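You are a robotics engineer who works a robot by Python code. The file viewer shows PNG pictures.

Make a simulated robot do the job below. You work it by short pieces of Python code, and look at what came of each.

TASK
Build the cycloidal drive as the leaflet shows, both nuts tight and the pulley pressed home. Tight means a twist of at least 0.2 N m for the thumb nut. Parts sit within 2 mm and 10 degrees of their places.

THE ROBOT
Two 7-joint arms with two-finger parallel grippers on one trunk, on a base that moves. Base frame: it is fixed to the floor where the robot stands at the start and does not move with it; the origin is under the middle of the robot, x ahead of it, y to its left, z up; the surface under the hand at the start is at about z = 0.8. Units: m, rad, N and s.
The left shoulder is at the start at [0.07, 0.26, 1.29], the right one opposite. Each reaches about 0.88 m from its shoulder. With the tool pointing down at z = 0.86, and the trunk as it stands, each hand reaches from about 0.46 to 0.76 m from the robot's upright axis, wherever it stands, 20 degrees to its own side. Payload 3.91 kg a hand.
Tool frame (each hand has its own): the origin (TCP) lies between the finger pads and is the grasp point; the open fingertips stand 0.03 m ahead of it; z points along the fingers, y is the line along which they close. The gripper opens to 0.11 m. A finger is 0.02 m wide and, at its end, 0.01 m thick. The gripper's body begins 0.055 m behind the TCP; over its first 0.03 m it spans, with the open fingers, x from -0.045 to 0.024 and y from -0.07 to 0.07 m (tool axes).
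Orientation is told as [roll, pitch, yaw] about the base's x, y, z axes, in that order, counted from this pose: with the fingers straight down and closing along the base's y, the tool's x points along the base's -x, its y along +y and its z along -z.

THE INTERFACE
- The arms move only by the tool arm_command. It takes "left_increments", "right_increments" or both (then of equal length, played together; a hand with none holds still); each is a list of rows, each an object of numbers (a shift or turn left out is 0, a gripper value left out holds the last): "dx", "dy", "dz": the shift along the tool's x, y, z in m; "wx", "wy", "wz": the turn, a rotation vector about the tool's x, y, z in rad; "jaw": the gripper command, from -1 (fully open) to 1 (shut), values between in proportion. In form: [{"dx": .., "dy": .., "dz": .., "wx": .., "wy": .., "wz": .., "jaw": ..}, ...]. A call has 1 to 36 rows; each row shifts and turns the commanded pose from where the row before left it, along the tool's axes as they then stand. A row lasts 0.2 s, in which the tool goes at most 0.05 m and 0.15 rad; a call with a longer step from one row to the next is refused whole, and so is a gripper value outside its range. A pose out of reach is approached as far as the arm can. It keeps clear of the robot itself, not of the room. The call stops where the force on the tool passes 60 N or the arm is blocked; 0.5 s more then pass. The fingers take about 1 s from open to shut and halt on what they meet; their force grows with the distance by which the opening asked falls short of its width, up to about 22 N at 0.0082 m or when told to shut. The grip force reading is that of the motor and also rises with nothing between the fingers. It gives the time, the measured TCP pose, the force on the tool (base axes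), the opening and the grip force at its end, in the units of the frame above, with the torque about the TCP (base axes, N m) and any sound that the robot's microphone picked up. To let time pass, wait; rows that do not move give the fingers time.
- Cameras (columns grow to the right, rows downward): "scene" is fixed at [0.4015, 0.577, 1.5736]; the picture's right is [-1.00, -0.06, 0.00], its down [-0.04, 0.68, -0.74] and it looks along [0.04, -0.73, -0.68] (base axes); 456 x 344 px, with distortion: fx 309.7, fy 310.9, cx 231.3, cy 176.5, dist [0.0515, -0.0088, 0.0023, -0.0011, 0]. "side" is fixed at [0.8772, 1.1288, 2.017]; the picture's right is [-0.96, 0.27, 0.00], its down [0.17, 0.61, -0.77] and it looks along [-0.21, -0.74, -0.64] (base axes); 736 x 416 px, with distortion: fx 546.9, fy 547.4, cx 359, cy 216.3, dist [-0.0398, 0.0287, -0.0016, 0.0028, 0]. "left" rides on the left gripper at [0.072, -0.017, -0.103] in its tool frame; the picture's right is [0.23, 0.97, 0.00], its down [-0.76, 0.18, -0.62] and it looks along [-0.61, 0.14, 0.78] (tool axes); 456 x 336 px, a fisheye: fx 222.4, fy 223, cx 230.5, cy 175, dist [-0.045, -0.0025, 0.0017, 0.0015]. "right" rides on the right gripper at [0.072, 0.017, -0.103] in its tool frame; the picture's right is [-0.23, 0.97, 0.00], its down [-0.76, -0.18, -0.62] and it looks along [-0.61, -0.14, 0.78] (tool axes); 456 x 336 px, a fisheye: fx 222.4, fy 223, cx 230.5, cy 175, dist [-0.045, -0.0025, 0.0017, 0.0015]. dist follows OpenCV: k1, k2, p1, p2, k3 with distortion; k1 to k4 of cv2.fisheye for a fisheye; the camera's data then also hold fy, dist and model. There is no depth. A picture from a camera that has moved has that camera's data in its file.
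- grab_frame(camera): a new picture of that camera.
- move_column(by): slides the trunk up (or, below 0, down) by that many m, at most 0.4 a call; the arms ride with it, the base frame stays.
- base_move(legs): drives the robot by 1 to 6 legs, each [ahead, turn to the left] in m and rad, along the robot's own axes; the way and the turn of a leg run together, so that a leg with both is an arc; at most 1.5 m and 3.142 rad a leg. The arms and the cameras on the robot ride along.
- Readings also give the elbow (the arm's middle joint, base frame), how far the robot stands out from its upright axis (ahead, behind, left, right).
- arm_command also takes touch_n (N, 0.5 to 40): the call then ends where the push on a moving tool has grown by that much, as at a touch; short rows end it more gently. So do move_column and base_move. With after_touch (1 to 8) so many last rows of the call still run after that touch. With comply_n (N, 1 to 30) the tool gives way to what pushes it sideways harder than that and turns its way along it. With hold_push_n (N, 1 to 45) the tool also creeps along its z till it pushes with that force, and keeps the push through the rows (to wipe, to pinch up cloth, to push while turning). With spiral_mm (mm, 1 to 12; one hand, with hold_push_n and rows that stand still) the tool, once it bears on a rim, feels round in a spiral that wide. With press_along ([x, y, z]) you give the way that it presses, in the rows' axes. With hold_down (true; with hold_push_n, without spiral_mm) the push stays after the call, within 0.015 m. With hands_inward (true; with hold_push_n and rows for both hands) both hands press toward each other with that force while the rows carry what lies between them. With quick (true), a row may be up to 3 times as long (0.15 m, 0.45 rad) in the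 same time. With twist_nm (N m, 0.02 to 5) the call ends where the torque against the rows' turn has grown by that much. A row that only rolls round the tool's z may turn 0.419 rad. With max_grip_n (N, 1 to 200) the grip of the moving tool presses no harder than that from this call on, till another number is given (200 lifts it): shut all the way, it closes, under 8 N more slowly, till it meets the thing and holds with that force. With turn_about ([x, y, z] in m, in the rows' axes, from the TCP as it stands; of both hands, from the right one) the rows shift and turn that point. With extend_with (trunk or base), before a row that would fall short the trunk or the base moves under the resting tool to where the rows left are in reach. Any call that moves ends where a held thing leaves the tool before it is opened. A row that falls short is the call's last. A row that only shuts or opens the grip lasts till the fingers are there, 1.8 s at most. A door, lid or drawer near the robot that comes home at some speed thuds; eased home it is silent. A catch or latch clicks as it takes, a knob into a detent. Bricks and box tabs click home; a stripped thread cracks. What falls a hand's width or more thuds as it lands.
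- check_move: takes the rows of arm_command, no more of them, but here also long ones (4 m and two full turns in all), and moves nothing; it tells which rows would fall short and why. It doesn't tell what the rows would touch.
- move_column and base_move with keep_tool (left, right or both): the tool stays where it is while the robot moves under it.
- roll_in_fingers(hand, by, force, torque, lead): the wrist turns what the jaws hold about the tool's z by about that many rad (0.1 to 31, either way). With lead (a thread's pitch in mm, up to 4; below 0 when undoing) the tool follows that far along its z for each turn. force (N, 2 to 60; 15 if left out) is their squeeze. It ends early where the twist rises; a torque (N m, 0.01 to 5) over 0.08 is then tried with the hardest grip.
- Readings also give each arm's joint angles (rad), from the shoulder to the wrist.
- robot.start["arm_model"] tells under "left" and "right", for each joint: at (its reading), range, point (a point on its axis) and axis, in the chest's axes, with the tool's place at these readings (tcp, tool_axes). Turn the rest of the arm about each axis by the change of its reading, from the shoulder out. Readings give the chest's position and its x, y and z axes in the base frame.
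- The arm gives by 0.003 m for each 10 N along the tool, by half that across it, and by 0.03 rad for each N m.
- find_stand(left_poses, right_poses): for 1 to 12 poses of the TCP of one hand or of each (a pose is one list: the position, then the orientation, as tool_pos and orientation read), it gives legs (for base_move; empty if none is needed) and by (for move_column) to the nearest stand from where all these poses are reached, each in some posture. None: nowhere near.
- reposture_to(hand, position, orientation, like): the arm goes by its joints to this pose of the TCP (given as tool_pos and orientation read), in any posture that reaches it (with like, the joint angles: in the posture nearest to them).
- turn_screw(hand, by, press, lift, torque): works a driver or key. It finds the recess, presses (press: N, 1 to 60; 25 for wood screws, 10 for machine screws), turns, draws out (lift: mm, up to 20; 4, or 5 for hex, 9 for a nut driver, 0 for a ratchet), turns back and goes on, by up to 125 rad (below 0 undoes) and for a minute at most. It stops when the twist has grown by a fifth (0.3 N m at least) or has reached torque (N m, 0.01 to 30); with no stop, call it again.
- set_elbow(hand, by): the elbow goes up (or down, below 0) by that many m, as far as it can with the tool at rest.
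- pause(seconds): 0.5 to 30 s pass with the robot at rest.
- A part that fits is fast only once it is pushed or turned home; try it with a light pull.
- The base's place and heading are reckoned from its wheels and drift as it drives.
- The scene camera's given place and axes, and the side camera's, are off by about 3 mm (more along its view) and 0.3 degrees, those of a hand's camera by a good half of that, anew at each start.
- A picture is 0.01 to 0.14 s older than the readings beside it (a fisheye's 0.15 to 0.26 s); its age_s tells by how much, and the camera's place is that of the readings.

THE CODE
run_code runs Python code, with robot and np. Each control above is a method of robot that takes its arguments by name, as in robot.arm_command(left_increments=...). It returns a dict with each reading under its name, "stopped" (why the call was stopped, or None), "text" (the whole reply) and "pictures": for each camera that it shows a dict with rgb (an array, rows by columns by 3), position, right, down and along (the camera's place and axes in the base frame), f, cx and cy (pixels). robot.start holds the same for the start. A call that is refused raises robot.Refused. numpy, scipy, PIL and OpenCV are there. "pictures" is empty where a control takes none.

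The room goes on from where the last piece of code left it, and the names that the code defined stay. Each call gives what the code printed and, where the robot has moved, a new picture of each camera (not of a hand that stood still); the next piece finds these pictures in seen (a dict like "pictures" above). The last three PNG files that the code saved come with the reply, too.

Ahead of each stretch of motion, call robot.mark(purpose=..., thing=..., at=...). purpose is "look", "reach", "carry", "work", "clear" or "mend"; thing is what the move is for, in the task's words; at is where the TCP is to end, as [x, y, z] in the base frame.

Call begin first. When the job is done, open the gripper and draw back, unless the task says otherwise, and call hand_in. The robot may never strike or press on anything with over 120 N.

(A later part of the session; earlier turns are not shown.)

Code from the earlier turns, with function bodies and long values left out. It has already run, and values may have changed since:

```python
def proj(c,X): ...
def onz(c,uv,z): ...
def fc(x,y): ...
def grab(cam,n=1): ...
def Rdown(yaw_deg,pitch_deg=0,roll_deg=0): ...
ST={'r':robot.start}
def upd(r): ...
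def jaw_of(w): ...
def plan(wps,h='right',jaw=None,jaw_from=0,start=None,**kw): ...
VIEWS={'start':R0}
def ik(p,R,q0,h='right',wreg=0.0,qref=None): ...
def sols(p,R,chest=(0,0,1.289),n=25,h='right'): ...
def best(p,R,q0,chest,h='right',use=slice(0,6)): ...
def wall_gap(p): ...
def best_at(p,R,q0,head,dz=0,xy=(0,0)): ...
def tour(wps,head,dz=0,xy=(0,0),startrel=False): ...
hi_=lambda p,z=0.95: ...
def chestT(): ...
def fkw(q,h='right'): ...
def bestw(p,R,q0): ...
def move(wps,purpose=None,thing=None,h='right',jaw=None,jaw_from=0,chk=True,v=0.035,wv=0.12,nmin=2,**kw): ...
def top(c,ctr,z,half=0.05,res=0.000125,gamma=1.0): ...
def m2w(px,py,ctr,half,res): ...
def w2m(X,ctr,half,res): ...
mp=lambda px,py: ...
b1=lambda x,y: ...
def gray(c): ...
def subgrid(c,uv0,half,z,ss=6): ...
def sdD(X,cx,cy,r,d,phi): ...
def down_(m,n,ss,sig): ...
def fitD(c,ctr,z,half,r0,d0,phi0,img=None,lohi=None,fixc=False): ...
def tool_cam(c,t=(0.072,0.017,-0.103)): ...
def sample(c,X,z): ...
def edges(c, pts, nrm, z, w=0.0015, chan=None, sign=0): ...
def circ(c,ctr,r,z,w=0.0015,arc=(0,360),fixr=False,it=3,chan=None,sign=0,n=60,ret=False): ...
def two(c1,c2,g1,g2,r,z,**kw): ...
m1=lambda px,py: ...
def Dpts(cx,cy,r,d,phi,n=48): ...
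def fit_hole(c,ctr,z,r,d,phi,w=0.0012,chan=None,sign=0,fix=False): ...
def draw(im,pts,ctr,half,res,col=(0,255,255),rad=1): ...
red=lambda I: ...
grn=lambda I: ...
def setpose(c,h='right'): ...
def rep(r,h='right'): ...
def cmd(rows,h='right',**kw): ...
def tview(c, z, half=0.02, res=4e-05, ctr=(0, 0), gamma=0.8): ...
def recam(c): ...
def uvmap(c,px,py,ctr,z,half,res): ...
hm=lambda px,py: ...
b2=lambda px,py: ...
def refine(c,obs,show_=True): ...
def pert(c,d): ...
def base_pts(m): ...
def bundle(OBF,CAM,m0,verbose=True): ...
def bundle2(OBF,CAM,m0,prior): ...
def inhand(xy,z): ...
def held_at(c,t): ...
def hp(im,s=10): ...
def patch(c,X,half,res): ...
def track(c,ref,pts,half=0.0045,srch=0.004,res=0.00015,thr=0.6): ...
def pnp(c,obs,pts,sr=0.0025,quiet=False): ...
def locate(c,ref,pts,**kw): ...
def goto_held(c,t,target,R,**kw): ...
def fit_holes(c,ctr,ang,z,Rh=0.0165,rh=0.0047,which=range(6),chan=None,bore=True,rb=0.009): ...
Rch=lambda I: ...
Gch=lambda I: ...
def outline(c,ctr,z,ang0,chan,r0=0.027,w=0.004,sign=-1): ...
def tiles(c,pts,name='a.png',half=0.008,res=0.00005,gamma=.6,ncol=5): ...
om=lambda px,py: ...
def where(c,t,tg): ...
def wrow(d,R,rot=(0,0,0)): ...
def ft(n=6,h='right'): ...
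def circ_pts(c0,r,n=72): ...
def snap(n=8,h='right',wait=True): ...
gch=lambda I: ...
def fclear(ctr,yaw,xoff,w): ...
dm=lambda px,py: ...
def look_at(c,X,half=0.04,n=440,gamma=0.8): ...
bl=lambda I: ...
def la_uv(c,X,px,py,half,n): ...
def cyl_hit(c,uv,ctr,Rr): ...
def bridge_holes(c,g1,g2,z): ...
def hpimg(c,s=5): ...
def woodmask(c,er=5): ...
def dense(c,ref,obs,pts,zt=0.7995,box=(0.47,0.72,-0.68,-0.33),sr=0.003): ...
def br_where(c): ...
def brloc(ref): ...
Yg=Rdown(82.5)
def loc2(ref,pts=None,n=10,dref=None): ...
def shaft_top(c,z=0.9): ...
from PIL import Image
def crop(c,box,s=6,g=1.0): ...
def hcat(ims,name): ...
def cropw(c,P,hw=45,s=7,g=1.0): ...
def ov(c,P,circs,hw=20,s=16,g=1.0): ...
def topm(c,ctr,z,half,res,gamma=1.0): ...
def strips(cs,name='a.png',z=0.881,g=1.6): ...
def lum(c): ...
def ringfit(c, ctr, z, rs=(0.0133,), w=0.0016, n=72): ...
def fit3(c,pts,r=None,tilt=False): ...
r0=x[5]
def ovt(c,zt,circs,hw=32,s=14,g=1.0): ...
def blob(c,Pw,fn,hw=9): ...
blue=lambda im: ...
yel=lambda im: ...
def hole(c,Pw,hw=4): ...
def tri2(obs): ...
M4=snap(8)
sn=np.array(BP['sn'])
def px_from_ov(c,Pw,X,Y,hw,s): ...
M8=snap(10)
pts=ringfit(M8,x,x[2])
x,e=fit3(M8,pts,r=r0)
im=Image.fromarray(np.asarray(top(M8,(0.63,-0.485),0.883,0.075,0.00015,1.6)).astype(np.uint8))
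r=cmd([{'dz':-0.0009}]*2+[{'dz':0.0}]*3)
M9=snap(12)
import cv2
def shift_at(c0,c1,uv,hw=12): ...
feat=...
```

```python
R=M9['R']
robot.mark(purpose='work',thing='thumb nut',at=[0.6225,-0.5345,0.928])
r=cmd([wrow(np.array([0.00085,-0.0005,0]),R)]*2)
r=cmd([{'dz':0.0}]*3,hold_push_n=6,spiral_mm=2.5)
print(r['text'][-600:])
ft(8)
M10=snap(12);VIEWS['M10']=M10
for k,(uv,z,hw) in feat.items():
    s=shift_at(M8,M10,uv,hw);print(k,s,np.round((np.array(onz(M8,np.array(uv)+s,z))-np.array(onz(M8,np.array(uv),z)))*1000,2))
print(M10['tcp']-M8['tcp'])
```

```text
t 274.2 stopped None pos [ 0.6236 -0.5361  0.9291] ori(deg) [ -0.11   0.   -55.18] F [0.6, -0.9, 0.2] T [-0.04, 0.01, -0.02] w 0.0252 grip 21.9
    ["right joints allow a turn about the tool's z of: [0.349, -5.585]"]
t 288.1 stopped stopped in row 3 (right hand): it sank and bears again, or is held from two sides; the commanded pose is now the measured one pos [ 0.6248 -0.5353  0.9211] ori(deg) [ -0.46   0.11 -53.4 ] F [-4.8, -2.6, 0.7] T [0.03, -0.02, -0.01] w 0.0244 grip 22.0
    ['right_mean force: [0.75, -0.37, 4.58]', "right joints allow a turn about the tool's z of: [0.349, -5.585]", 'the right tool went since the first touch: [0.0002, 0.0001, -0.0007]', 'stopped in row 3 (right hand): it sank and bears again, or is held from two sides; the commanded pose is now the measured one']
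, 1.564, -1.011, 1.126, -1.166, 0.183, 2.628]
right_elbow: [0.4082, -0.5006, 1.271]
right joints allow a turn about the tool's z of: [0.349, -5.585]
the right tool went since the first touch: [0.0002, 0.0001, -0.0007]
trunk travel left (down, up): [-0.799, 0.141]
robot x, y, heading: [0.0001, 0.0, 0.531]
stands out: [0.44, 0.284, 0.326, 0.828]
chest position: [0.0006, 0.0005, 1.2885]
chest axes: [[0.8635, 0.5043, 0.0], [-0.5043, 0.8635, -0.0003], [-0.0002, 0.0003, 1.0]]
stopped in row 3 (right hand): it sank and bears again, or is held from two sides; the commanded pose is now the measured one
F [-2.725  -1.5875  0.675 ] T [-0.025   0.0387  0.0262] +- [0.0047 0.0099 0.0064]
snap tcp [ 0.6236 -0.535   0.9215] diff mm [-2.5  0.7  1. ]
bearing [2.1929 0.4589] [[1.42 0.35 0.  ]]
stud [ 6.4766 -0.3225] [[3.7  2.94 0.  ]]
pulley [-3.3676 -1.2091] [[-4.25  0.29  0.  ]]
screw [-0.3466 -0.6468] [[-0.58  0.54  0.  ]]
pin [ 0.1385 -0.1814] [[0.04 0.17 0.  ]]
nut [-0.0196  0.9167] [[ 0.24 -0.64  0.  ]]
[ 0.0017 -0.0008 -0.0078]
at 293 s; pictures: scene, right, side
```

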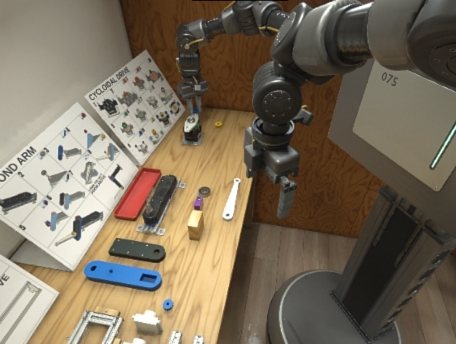

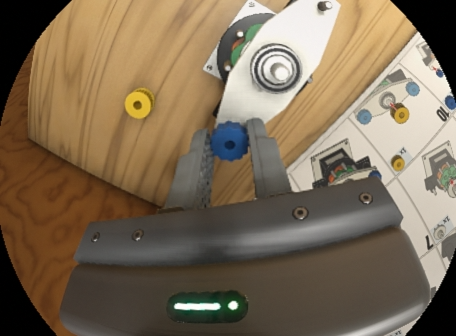

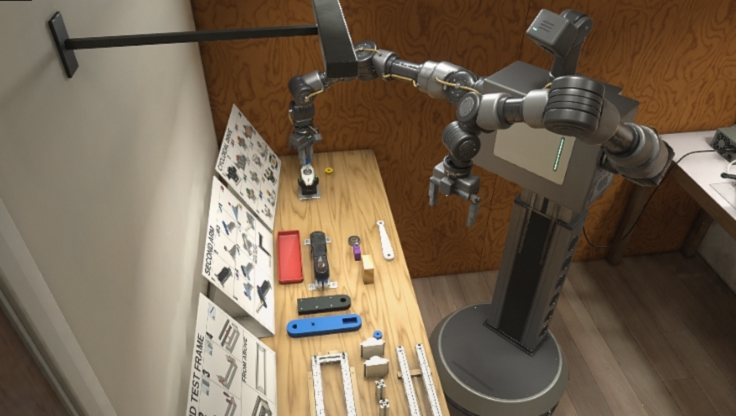

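```python
def nutfit(c,zt=0.0226):
    q=c['tcp']+c['R']@np.array([-0.001,0,zt]);h_=hole(c,q,hw=7)
    o=np.array(c['position']);d=np.array(onz(c,h_,q[2])).reshape(3)-o
    ot=c['R'].T@(o-c['tcp']);dt=c['R'].T@d
    t=ot+dt*(zt-ot[2])/dt[2]
    return t,h_
for cc in (M4,M8,M10):
    t,h_=nutfit(cc);print(t,h_)
def ovn(c,zt=0.0226,g=0.6):
    t,h_=nutfit(c,zt);w=c['tcp']+c['R']@t
    return ov(c,w,[(w,0.013,w[2],'red'),(w,0.013,w[2]-0.01,'yellow'),(w,0.0034,w[2],'red')],hw=30,s=14,g=g)
hcat([ovn(M8),ovn(M10)],'b.png')
```

```text
[-0.0008 -0.0005  0.0226] [229.2576 143.7167]
[-0.0007 -0.      0.0226] [229.9009 143.4885]
[-0.0013 -0.0003  0.0226] [229.7758 144.3692]
at 293 s; pictures: b.png
```

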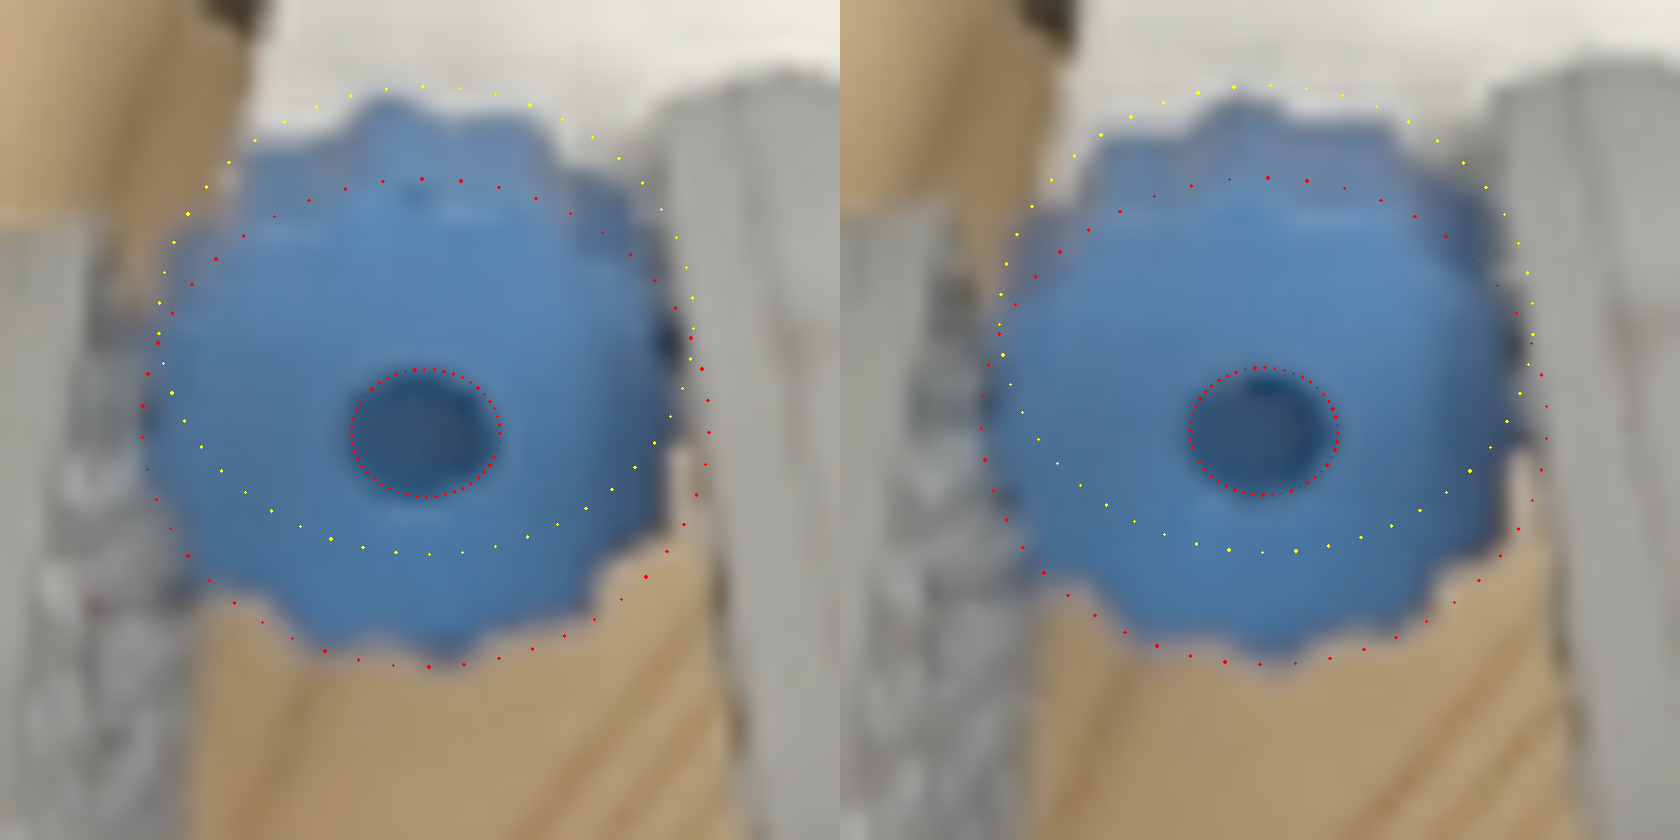

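```python
robot.mark(purpose='work',thing='thumb nut',at=[0.6240,-0.5362,0.9213])
j=jaw_of(0.034)
rows=[{'jaw':j},{'dx':-0.0011,'dy':-0.0004,'wz':-0.12}]+[{'wz':-0.375}]*6
r=cmd(rows)
M11=snap(12);VIEWS['M11']=M11
for zt in (0.0216,0.0226,0.0236): print(nutfit(M11,zt))
hcat([ovn(M10),ovn(M11)],'b.png')
```

```text
t 295.9 stopped None pos [ 0.625  -0.5365  0.9209] ori(deg) [ 0.34  0.23 82.45] F [0.2, -0.5, 0.3] T [0.02, -0.02, 0.03] w 0.0337 grip 0.0
    ["right joints allow a turn about the tool's z of: [2.618, -3.142]"]
snap tcp [ 0.6251 -0.5371  0.9204] diff mm [ 0.1 -1.  -1.1]
(array([-0.0039,  0.001 ,  0.0216]), array([232.5536, 148.1042]))
(array([-0.0045,  0.0008,  0.0226]), array([232.5536, 148.1042]))
(array([-0.0051,  0.0007,  0.0236]), array([232.5536, 148.1042]))
at 296 s; pictures: scene, right, side, b.png
```

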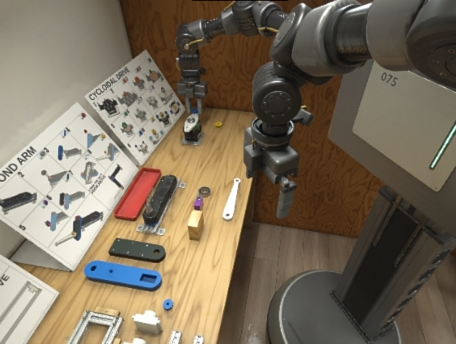

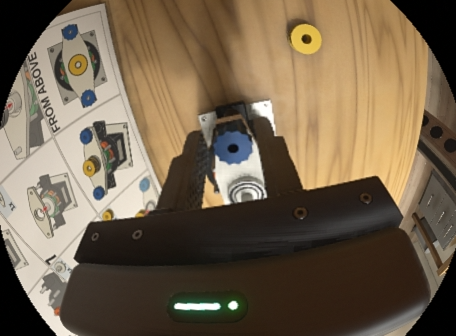

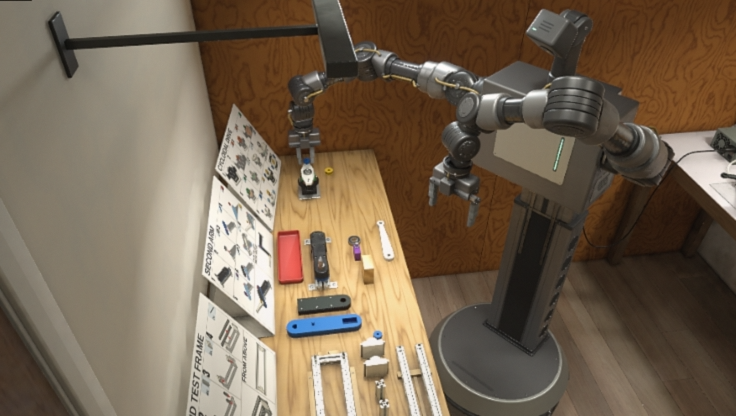

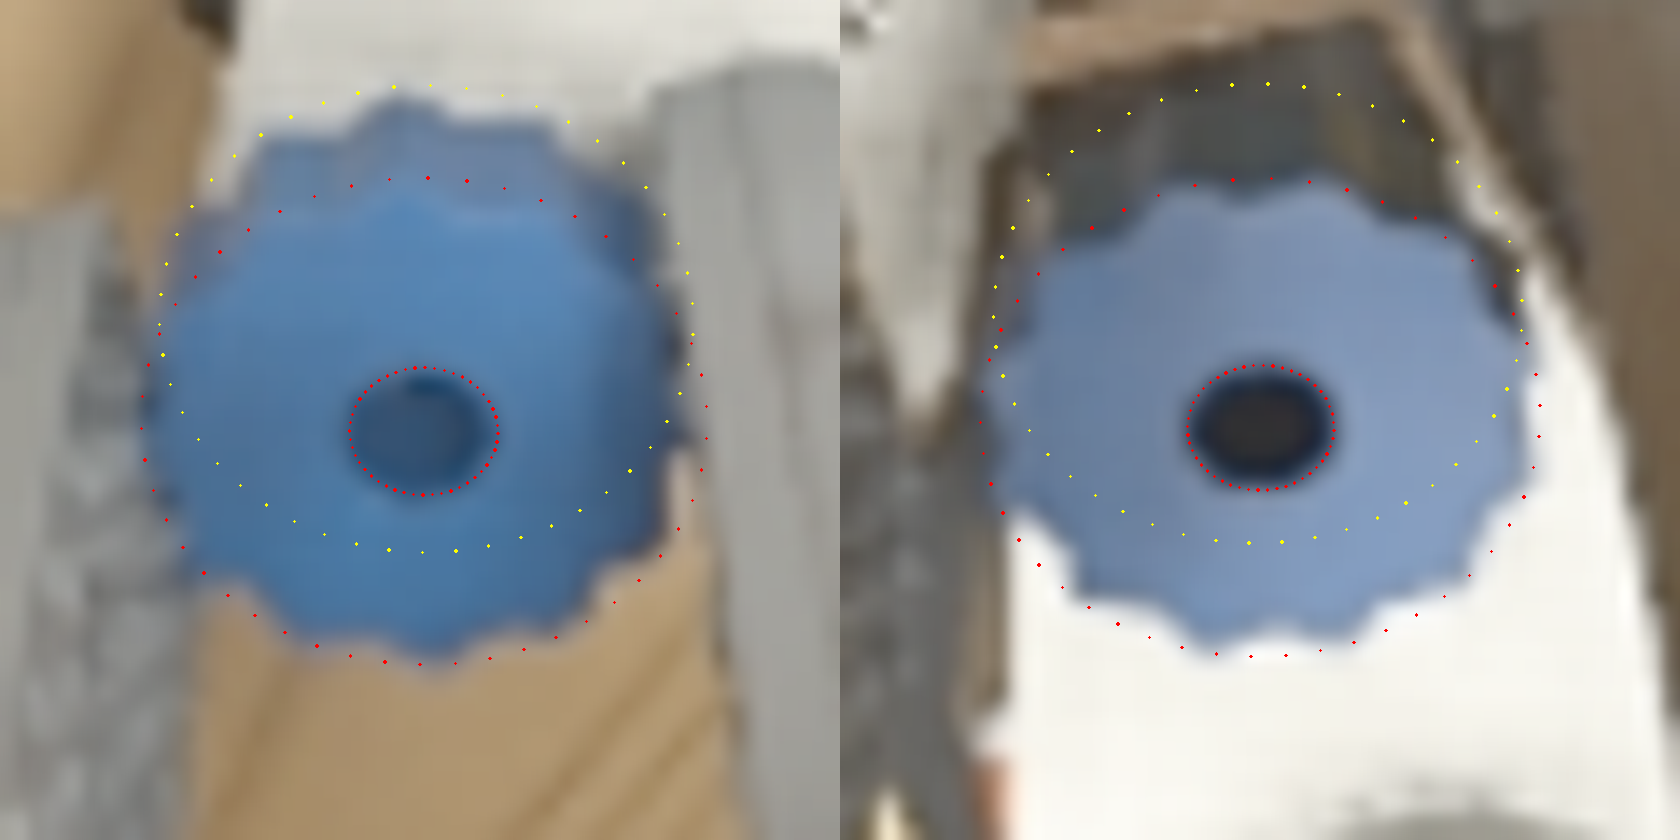

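```python
print(nutfit(M11,0.019))
robot.mark(purpose='work',thing='thumb nut',at=[0.6242,-0.5343,0.918])
r=cmd([{'dx':-0.0011,'dy':0.0006,'dz':-0.0006}]*2)
M12=snap(8);print(nutfit(M12,0.0202))
```

```text
(array([-0.0023,  0.0013,  0.019 ]), array([232.5536, 148.1042]))
t 297.2 stopped None pos [ 0.6238 -0.5335  0.9212] ori(deg) [ 0.34  0.23 82.45] F [0.2, 0.4, 0.2] T [-0.04, 0.02, -0.02] w 0.0337 grip 0.1
    ["right joints allow a turn about the tool's z of: [2.618, -3.142]"]
snap tcp [ 0.6235 -0.5342  0.9208] diff mm [-1.  -1.5 -0.9]
(array([0.0004, 0.0003, 0.0202]), array([229.9541, 143.8746]))
at 298 s; pictures: scene, side
```

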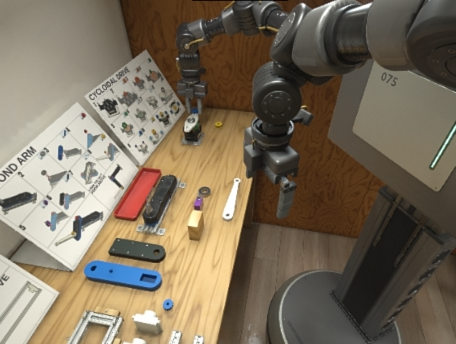

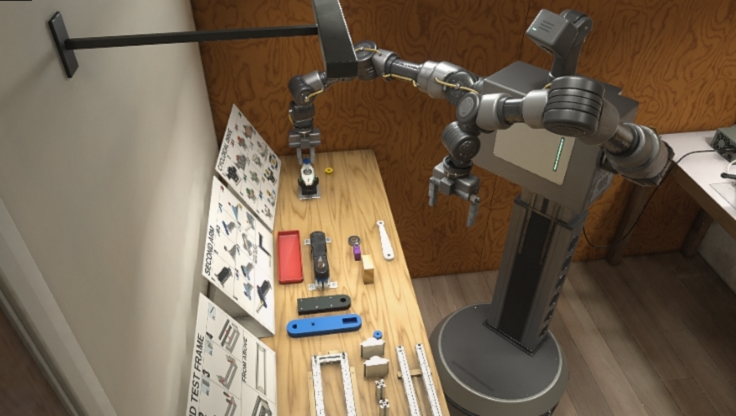

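```python
robot.mark(purpose='work',thing='thumb nut',at=[0.6238,-0.5338,0.919])
r=robot.roll_in_fingers(hand='right',by=12.6,force=15,torque=0.3,lead=1.0)
try: upd(r)
except Exception as e: print('upd',e); ST['r']=r
t_=r['text'];print(t_[t_.find('right_tool_pos'):]);print(t_[:60])
M13=snap(10);VIEWS['M13']=M13
print(nutfit(M13,0.0193))
hcat([ovn(M12,0.0193),ovn(M13,0.0193)],'b.png')
```

```text
right_tool_pos: [0.6229, -0.5351, 0.9201]
right_orientation: [0.007, 0.005, 1.404]
right_ft_force: [-0.7, 0.4, -1.3]
right_mean force: [-0.34, -0.33, -0.51]
right_torque: [0.02, -0.05, -0.03]
right_width: 0.0398
right_finger_force: 0.0
right_joint angles: [0.274, 1.567, -0.728, 1.138, -1.159, 0.182, 0.3]
right_elbow: [0.408, -0.5059, 1.2748]
trunk travel left (down, up): [-0.799, 0.141]
robot x, y, heading: [0.0001, 0.0, 0.531]
stands out: [0.44, 0.284, 0.325, 0.845]
chest position: [0.0013, 0.0004, 1.2882]
chest axes: [[0.8637, 0.504, -0.0001], [-0.504, 0.8637, 0.0004], [0.0003, -0.0003, 1.0]]
fingers rolled: 12.601
strokes: 6
time_s: 344.4
left_tool_pos: [0.3605, 0.1414, 1.1519]
left_o
snap tcp [ 0.623  -0.5357  0.9204] diff mm [ 0.4 -0.9  0.5]
(array([-0.0002, -0.0003,  0.0193]), array([229.2238, 145.5026]))
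at 345 s; pictures: scene, right, side, b.png
```

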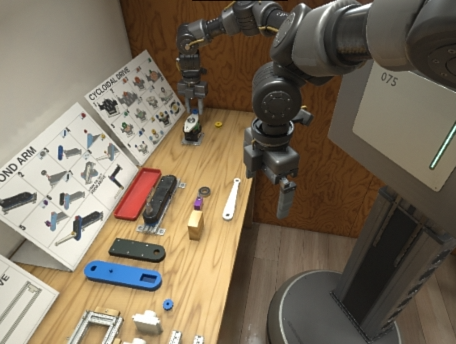

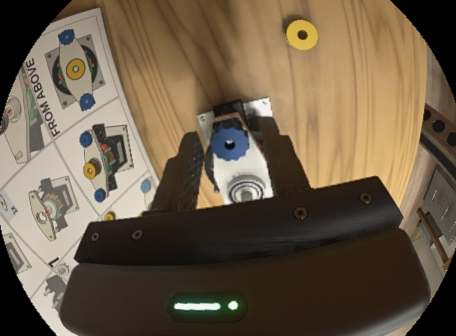

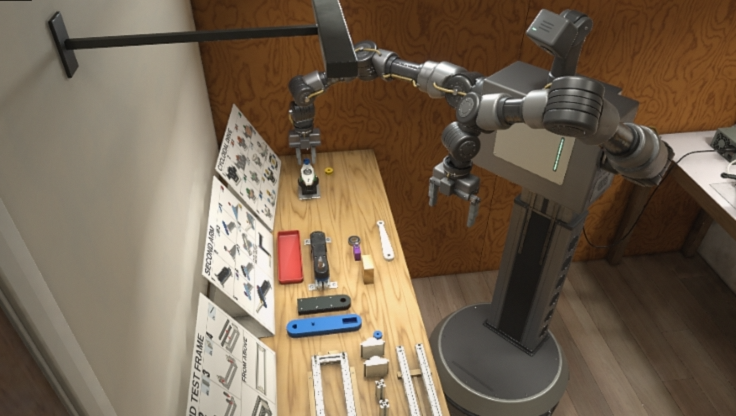

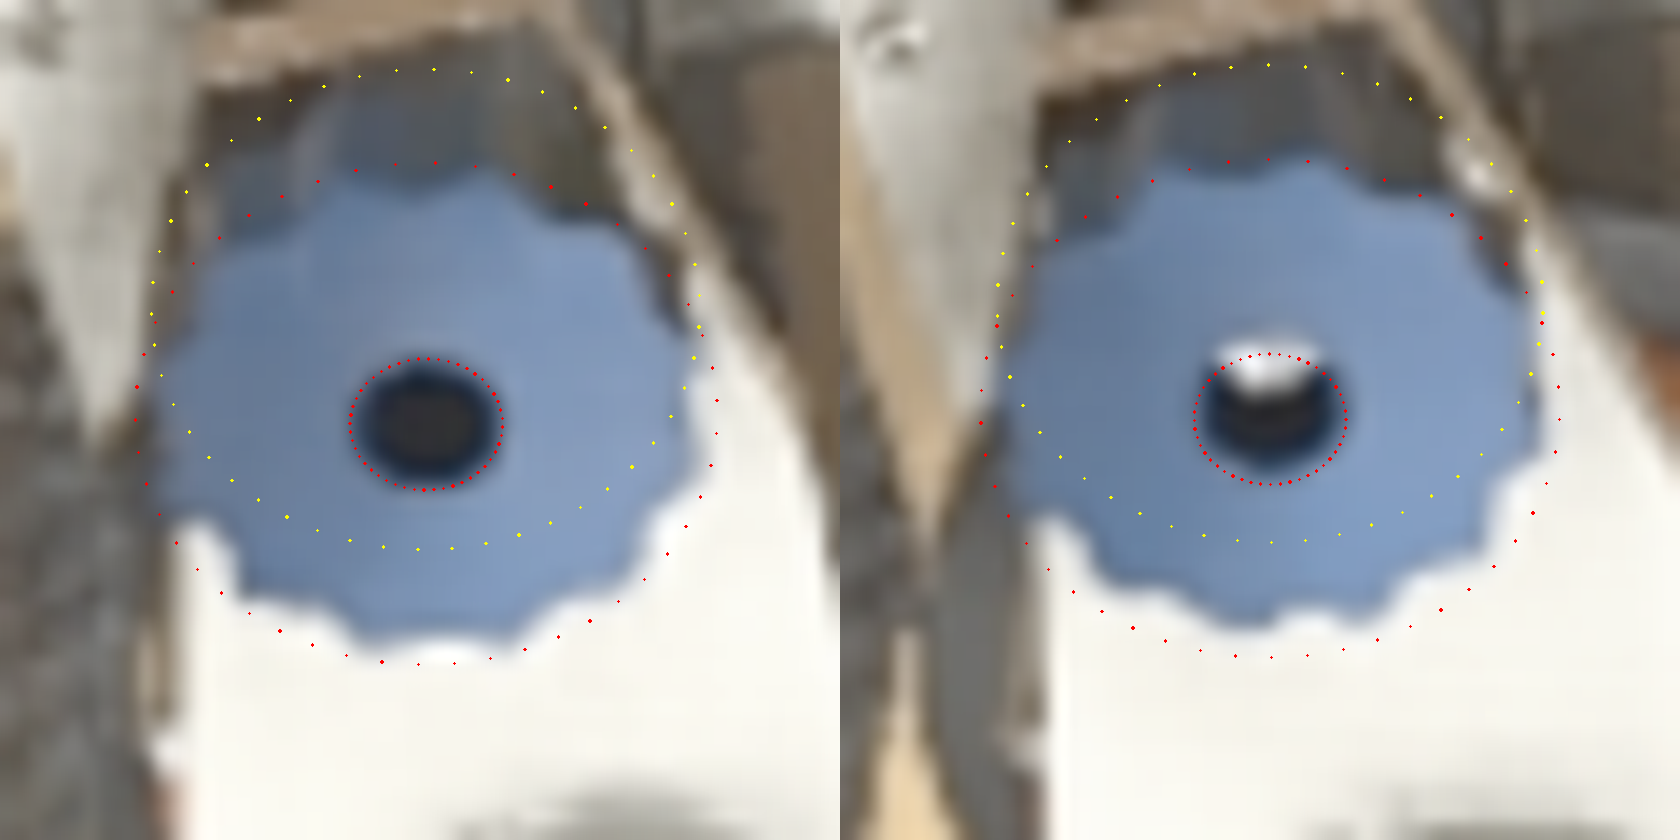

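```python
robot.mark(purpose='work',thing='thumb nut',at=[0.6232,-0.5345,0.917])
r=robot.roll_in_fingers(hand='right',by=25,force=15,torque=0.3,lead=1.0)
upd(r)
t_=r['text'];print(t_[t_.find('right_tool_pos'):]);print(t_[:200]);print(r['stopped'])
M14=snap(10);VIEWS['M14']=M14
hcat([ovn(M13,0.0193),ovn(M14,0.0193)],'b.png')
```

```text
right_tool_pos: [0.6247, -0.5346, 0.9189]
right_orientation: [0.006, 0.017, 0.686]
right_ft_force: [-0.6, 0.1, 0.0]
right_mean force: [0.04, 0.2, 0.12]
right_torque: [0.04, -0.01, -0.01]
right_width: 0.0388
right_finger_force: 0.0
right_joint angles: [0.143, 1.541, -0.546, 1.103, -1.213, 0.148, 0.981]
right_elbow: [0.4086, -0.499, 1.2628]
trunk travel left (down, up): [-0.799, 0.141]
robot x, y, heading: [0.0001, 0.0, 0.531]
stands out: [0.44, 0.284, 0.325, 0.836]
chest position: [0.0013, 0.0004, 1.2882]
chest axes: [[0.8637, 0.5039, -0.0001], [-0.5039, 0.8637, 0.0003], [0.0003, -0.0002, 1.0]]
fingers rolled: 16.232
strokes: 8
stopped: it turns too hard, or the strokes slip, at about 0.27 N m
time_s: 411.1
left_tool_pos: [0.3605, 0.1415, 1.152]
left_orientation: [0.0, 0.002, 0.527]
left_ft_force: [0.7, 0.3, -0.8]
left_mean force: [-0.06, -0.02, 0.02]
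left_torque: [-0.02, 0.01, -0.03]
left_
it turns too hard, or the strokes slip, at about 0.27 N m
snap tcp [ 0.6237 -0.535   0.9188] diff mm [-2.  -0.8  0. ]
at 412 s; pictures: scene, right, side, b.png
```

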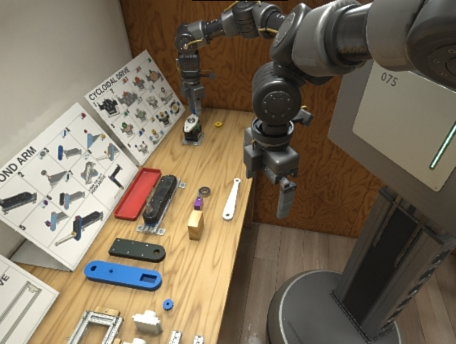

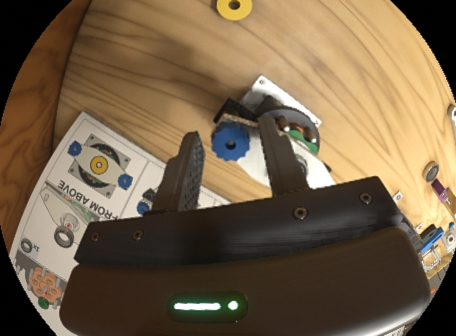

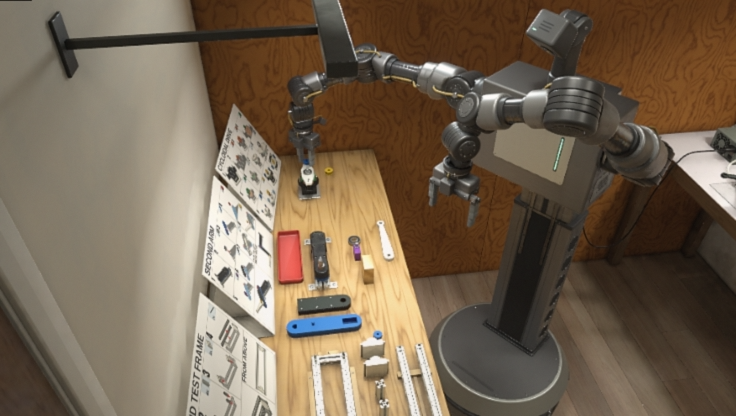

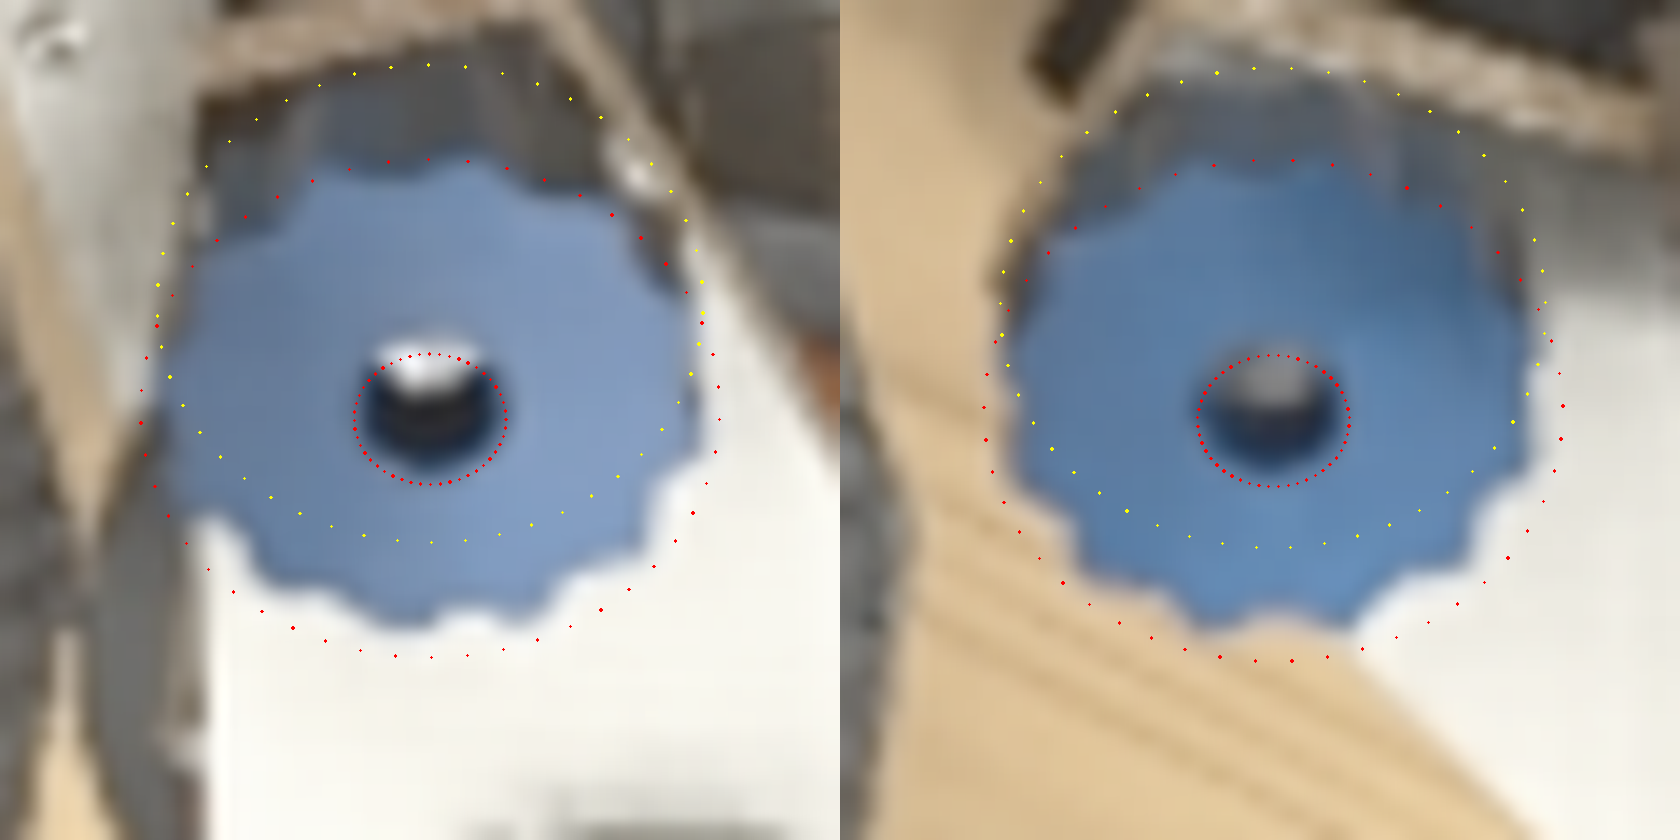

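```python
S1=grab('scene',8);S2=grab('side',8)
n2=np.array([0.582,0.233,0.812])
hcat([ov(S1,[0.58,0.27,0.81],[],hw=40,s=11,g=1.5),ov(S2,[0.58,0.27,0.81],[],hw=40,s=11,g=1.5)],'a.png')
for cc in (S1,S2): print(np.array(proj(cc,np.array([[0.58,0.27,0.81]]))))
c=snap(3);setpose(c);p0=c['tcp']
for yw in (82.5,60,40):
    Y=Rdown(yw)
    wps=[(np.array([p0[0],p0[1],0.95]),c['R']),(np.array([0.625,-0.45,0.965]),Rdown(45)),(np.array([0.59,0.12,0.96]),Y),(np.array([n2[0],n2[1],0.90]),Y),(np.array([n2[0],n2[1],0.833]),Y)]
    rows=plan(wps)
    rows=rows[0] if isinstance(rows,tuple) else rows
    print(yw,len(rows))
    try: print(robot.check_move(right_increments=rows[:36])['text'][:600])
    except Exception as e: print(e)
```

```text
[[163.9149 322.9623]]
[[380.0041 348.0277]]
snap tcp [ 0.6237 -0.5351  0.9189] diff mm [-2.  -0.8 -0.1]
82.5 28
every row is in reach
60 28
every row is in reach
40 28
every row is in reach
at 412 s; pictures: scene, side, a.png
```

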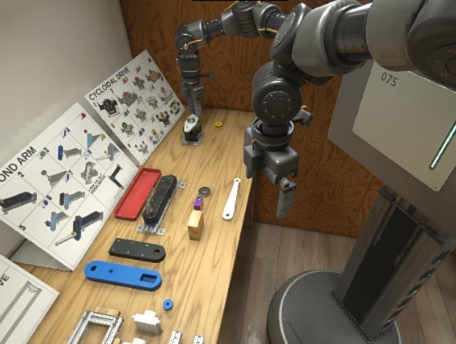

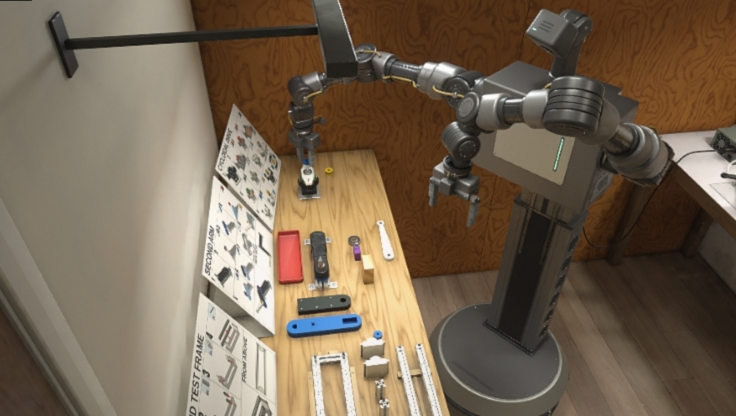

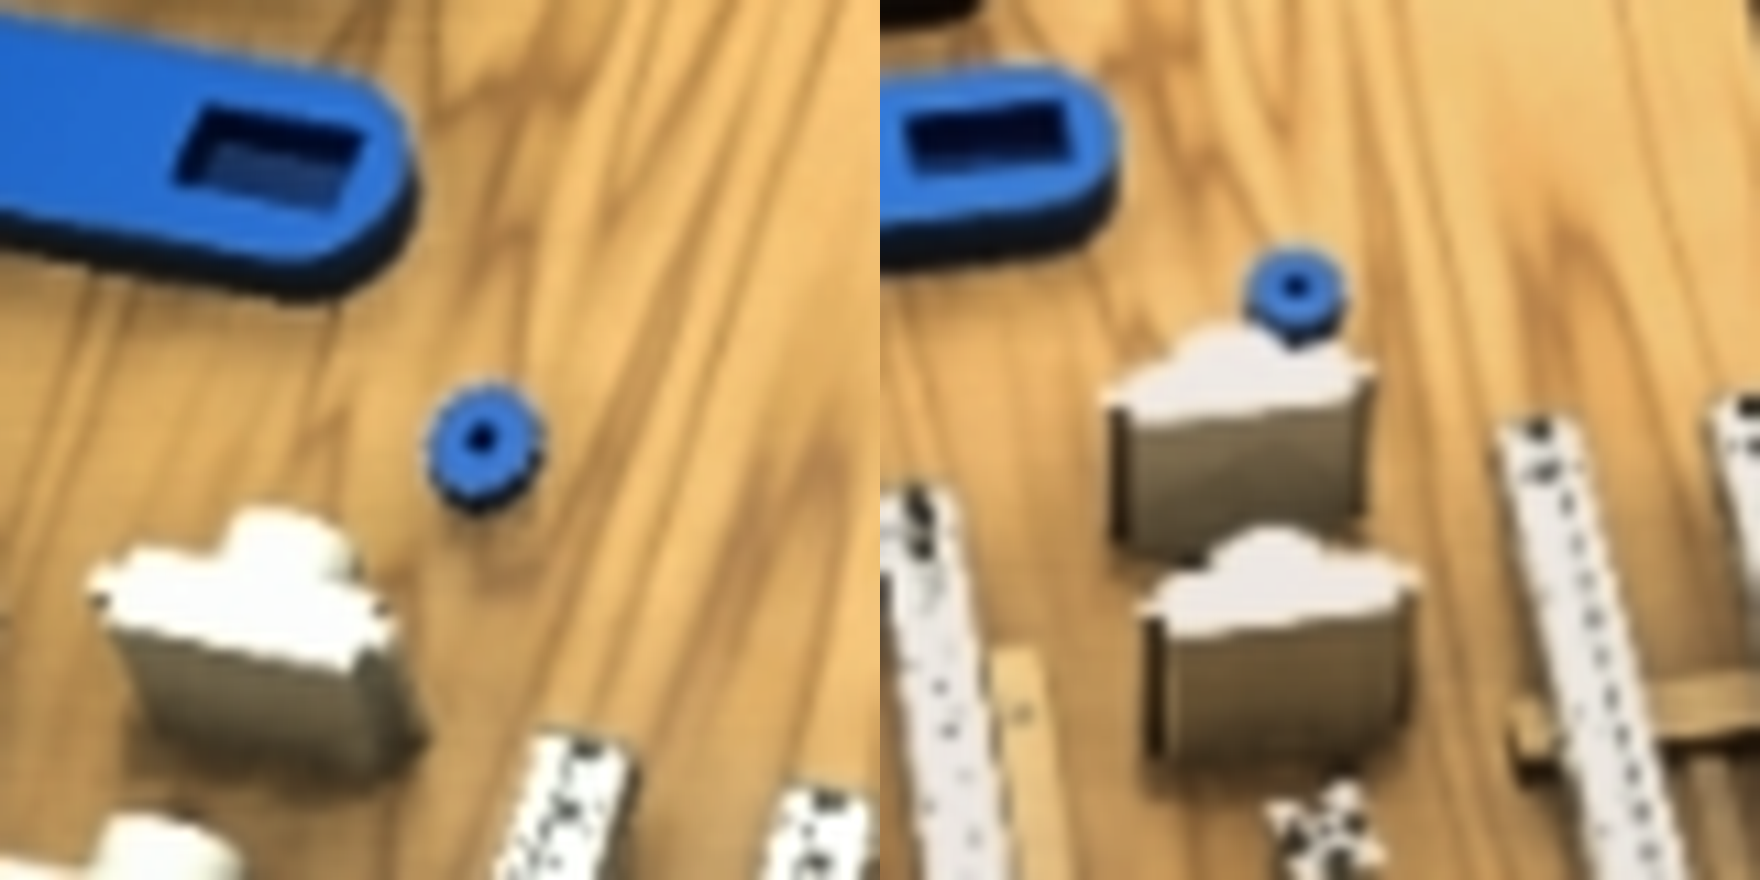

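```python
Pc=[0.58,0.27,0.81]
def pp(cc,X,Y): return px_from_ov(cc,Pc,X,Y,40,11)
for nm,a,b_ in (('topL',(110,625),(255,425)),('topR',(350,668),(465,402)),('knob',(285,512),(352,328)),('nut',(482,438),(416,287)),('botL',(165,750),(255,548))):
    print(nm,tri2([(S1,pp(S1,*a)),(S2,pp(S2,*b_))]))
for nm,a,b_ in (('topL',(110,625),(165,750)),('topR',(350,668),(375,780))):
    q=np.array(onz(S1,pp(S1,*b_),0.7995)).reshape(3)
    zs=np.arange(0.82,0.92,0.001);e=[np.linalg.norm(np.array(onz(S1,pp(S1,*a),z)).reshape(3)[:2]-q[:2]) for z in zs];print(nm,q,zs[int(np.argmin(e))],min(e))
print(onz(S1,pp(S1,482,438),0.8125),onz(S2,pp(S2,416,287),0.8125))
for z in (0.85,0.86,0.87): print(onz(S1,pp(S1,285,512),z),onz(S2,pp(S2,352,328),z))
```

```text
topL [0.6351 0.2906 0.8651]
topR [0.5853 0.2959 0.8632]
knob [0.6054 0.2676 0.8644]
nut [0.5774 0.2323 0.8266]
botL [0.6337 0.2928 0.8164]
topL [0.6378 0.288  0.7995] 0.86 0.0006315443725662241
topR [0.5914 0.292  0.7995] 0.851 0.003019131987457939
[[0.5815 0.2243 0.8125]] [[0.5733 0.2234 0.8125]]
[[0.6108 0.2592 0.85  ]] [[0.6013 0.2593 0.85  ]]
[[0.6079 0.2636 0.86  ]] [[0.6036 0.2667 0.86  ]]
[[0.605 0.268 0.87 ]] [[0.606  0.2742 0.87  ]]
at 412 s; pictures: none, as the robot has not moved
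```

```python
n2=np.array([0.582,0.2325,0.8125])
setpose(c)
wps=[(np.array([p0[0],p0[1],0.95]),c['R']),(np.array([0.622,-0.45,0.965]),Rdown(45)),(np.array([0.59,0.12,0.955]),Yg),(np.array([n2[0],n2[1]-0.006,0.915]),Yg),(np.array([n2[0],n2[1],0.872]),Yg)]
r=move(wps,'reach','thumb nut',jaw=jaw_of(0.038),v=0.045)
N2=snap(8);VIEWS['N2']=N2
h_=hole(N2,n2,hw=6);n_=np.array(onz(N2,h_,0.8128)).reshape(3);print(n_)
hcat([ov(N2,n_,[(n_,0.0126,0.8128,'red'),(n_,0.0126,0.8028,'yellow'),(n_,0.003,0.8128,'red')],hw=40,s=12,g=0.7)],'b.png')
```

```text
t 417.3 stopped None pos [0.5811 0.2325 0.8694] ori(deg) [ 0.06 -0.06 82.28] F [0.3, 0.0, 0.1] T [-0.02, -0.02, 0.02] w 0.0382 grip 0.2
   err mm [-0.9  0.  -2.6] deg [ 0.06  0.05 -0.22] q [1.45, -0.017, -2.026, 0.853, -1.143, 0.197, 1.606]
    ["right joints allow a turn about the tool's z of: [1.92, -4.887]"]
snap tcp [0.5807 0.2319 0.8699] diff mm [-0.8 -0.5  1.2]
[0.5781 0.2286 0.8128]
at 418 s; pictures: scene, right, side, b.png
```

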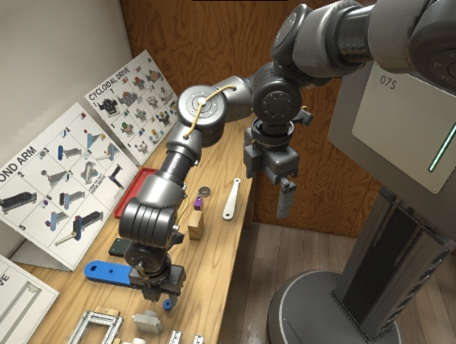

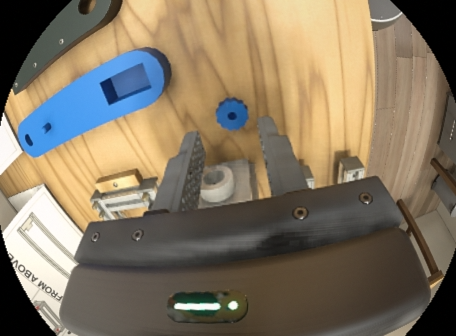

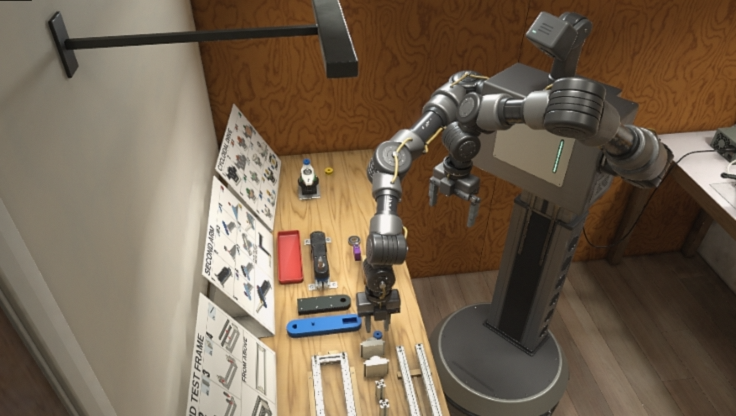

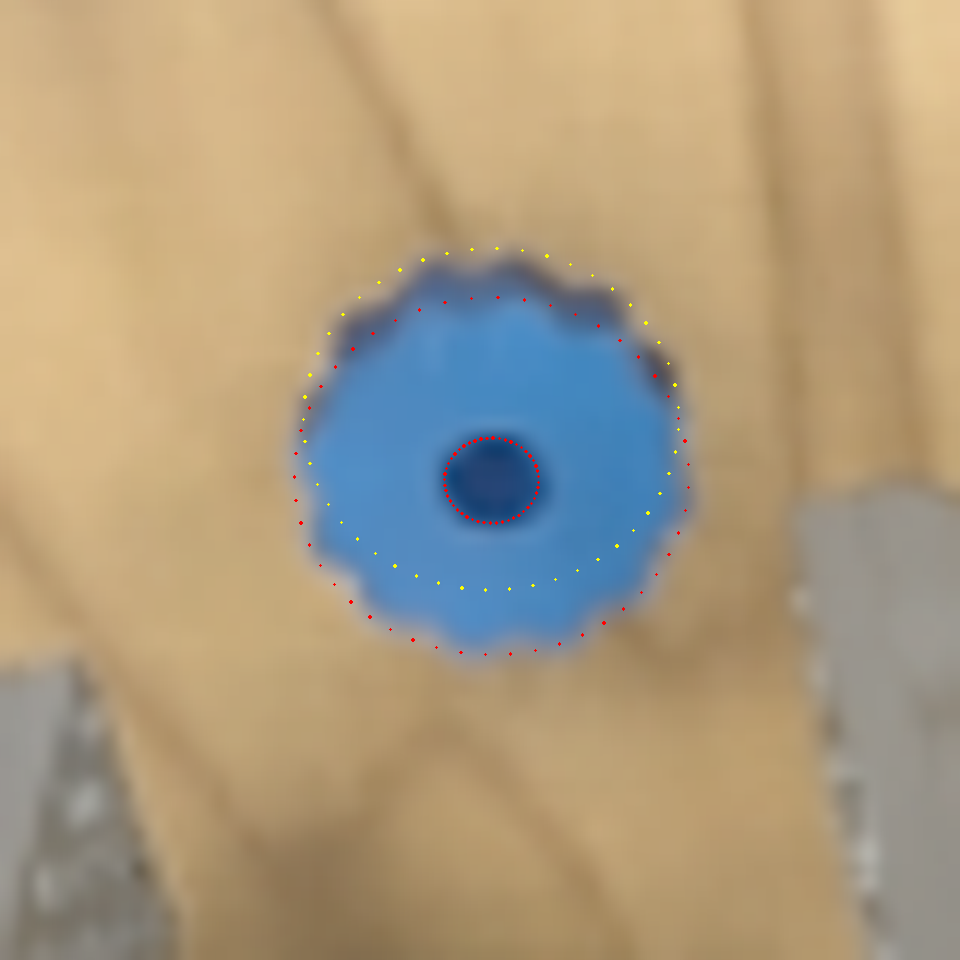

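```python
setpose(N2)
hN2=h_
r=move([(np.array([n_[0],n_[1],0.850]),Yg),(np.array([n_[0],n_[1],0.8338]),Yg)],'reach','thumb nut',v=0.02)
N3=snap(8);VIEWS['N3']=N3
zt=N3['tcp'][2]-0.8130
t,h3=nutfit(N3,zt);print(t,tri2([(N2,hN2),(N3,h3)]))
def ovn(c,zt=0.019,g=0.6):
    t,h_=nutfit(c,zt);w=c['tcp']+c['R']@t
    return ov(c,w,[(w,0.0126,w[2],'red'),(w,0.0126,w[2]-0.009,'yellow'),(w,0.0033,w[2],'red')],hw=30,s=14,g=g)
hcat([ovn(M4,0.019),ovn(N3,zt)],'b.png')
```

```text
t 419.0 stopped None pos [0.5799 0.2294 0.8352] ori(deg) [ 0.    0.11 82.74] F [0.4, 0.3, 0.4] T [0.0, -0.01, -0.02] w 0.0382 grip 0.0
   err mm [1.77 0.76 1.4 ] deg [-0.11  0.01  0.24] q [1.372, -0.054, -2.066, 0.745, -1.087, 0.202, 1.555]
    ["right joints allow a turn about the tool's z of: [4.538, -4.887]"]
snap tcp [0.5801 0.2298 0.8359] diff mm [0.1 1.1 0.9]
[0.0013 0.0004 0.0229] [0.5781 0.2267 0.817 ]
at 419 s; pictures: scene, right, side, b.png
```

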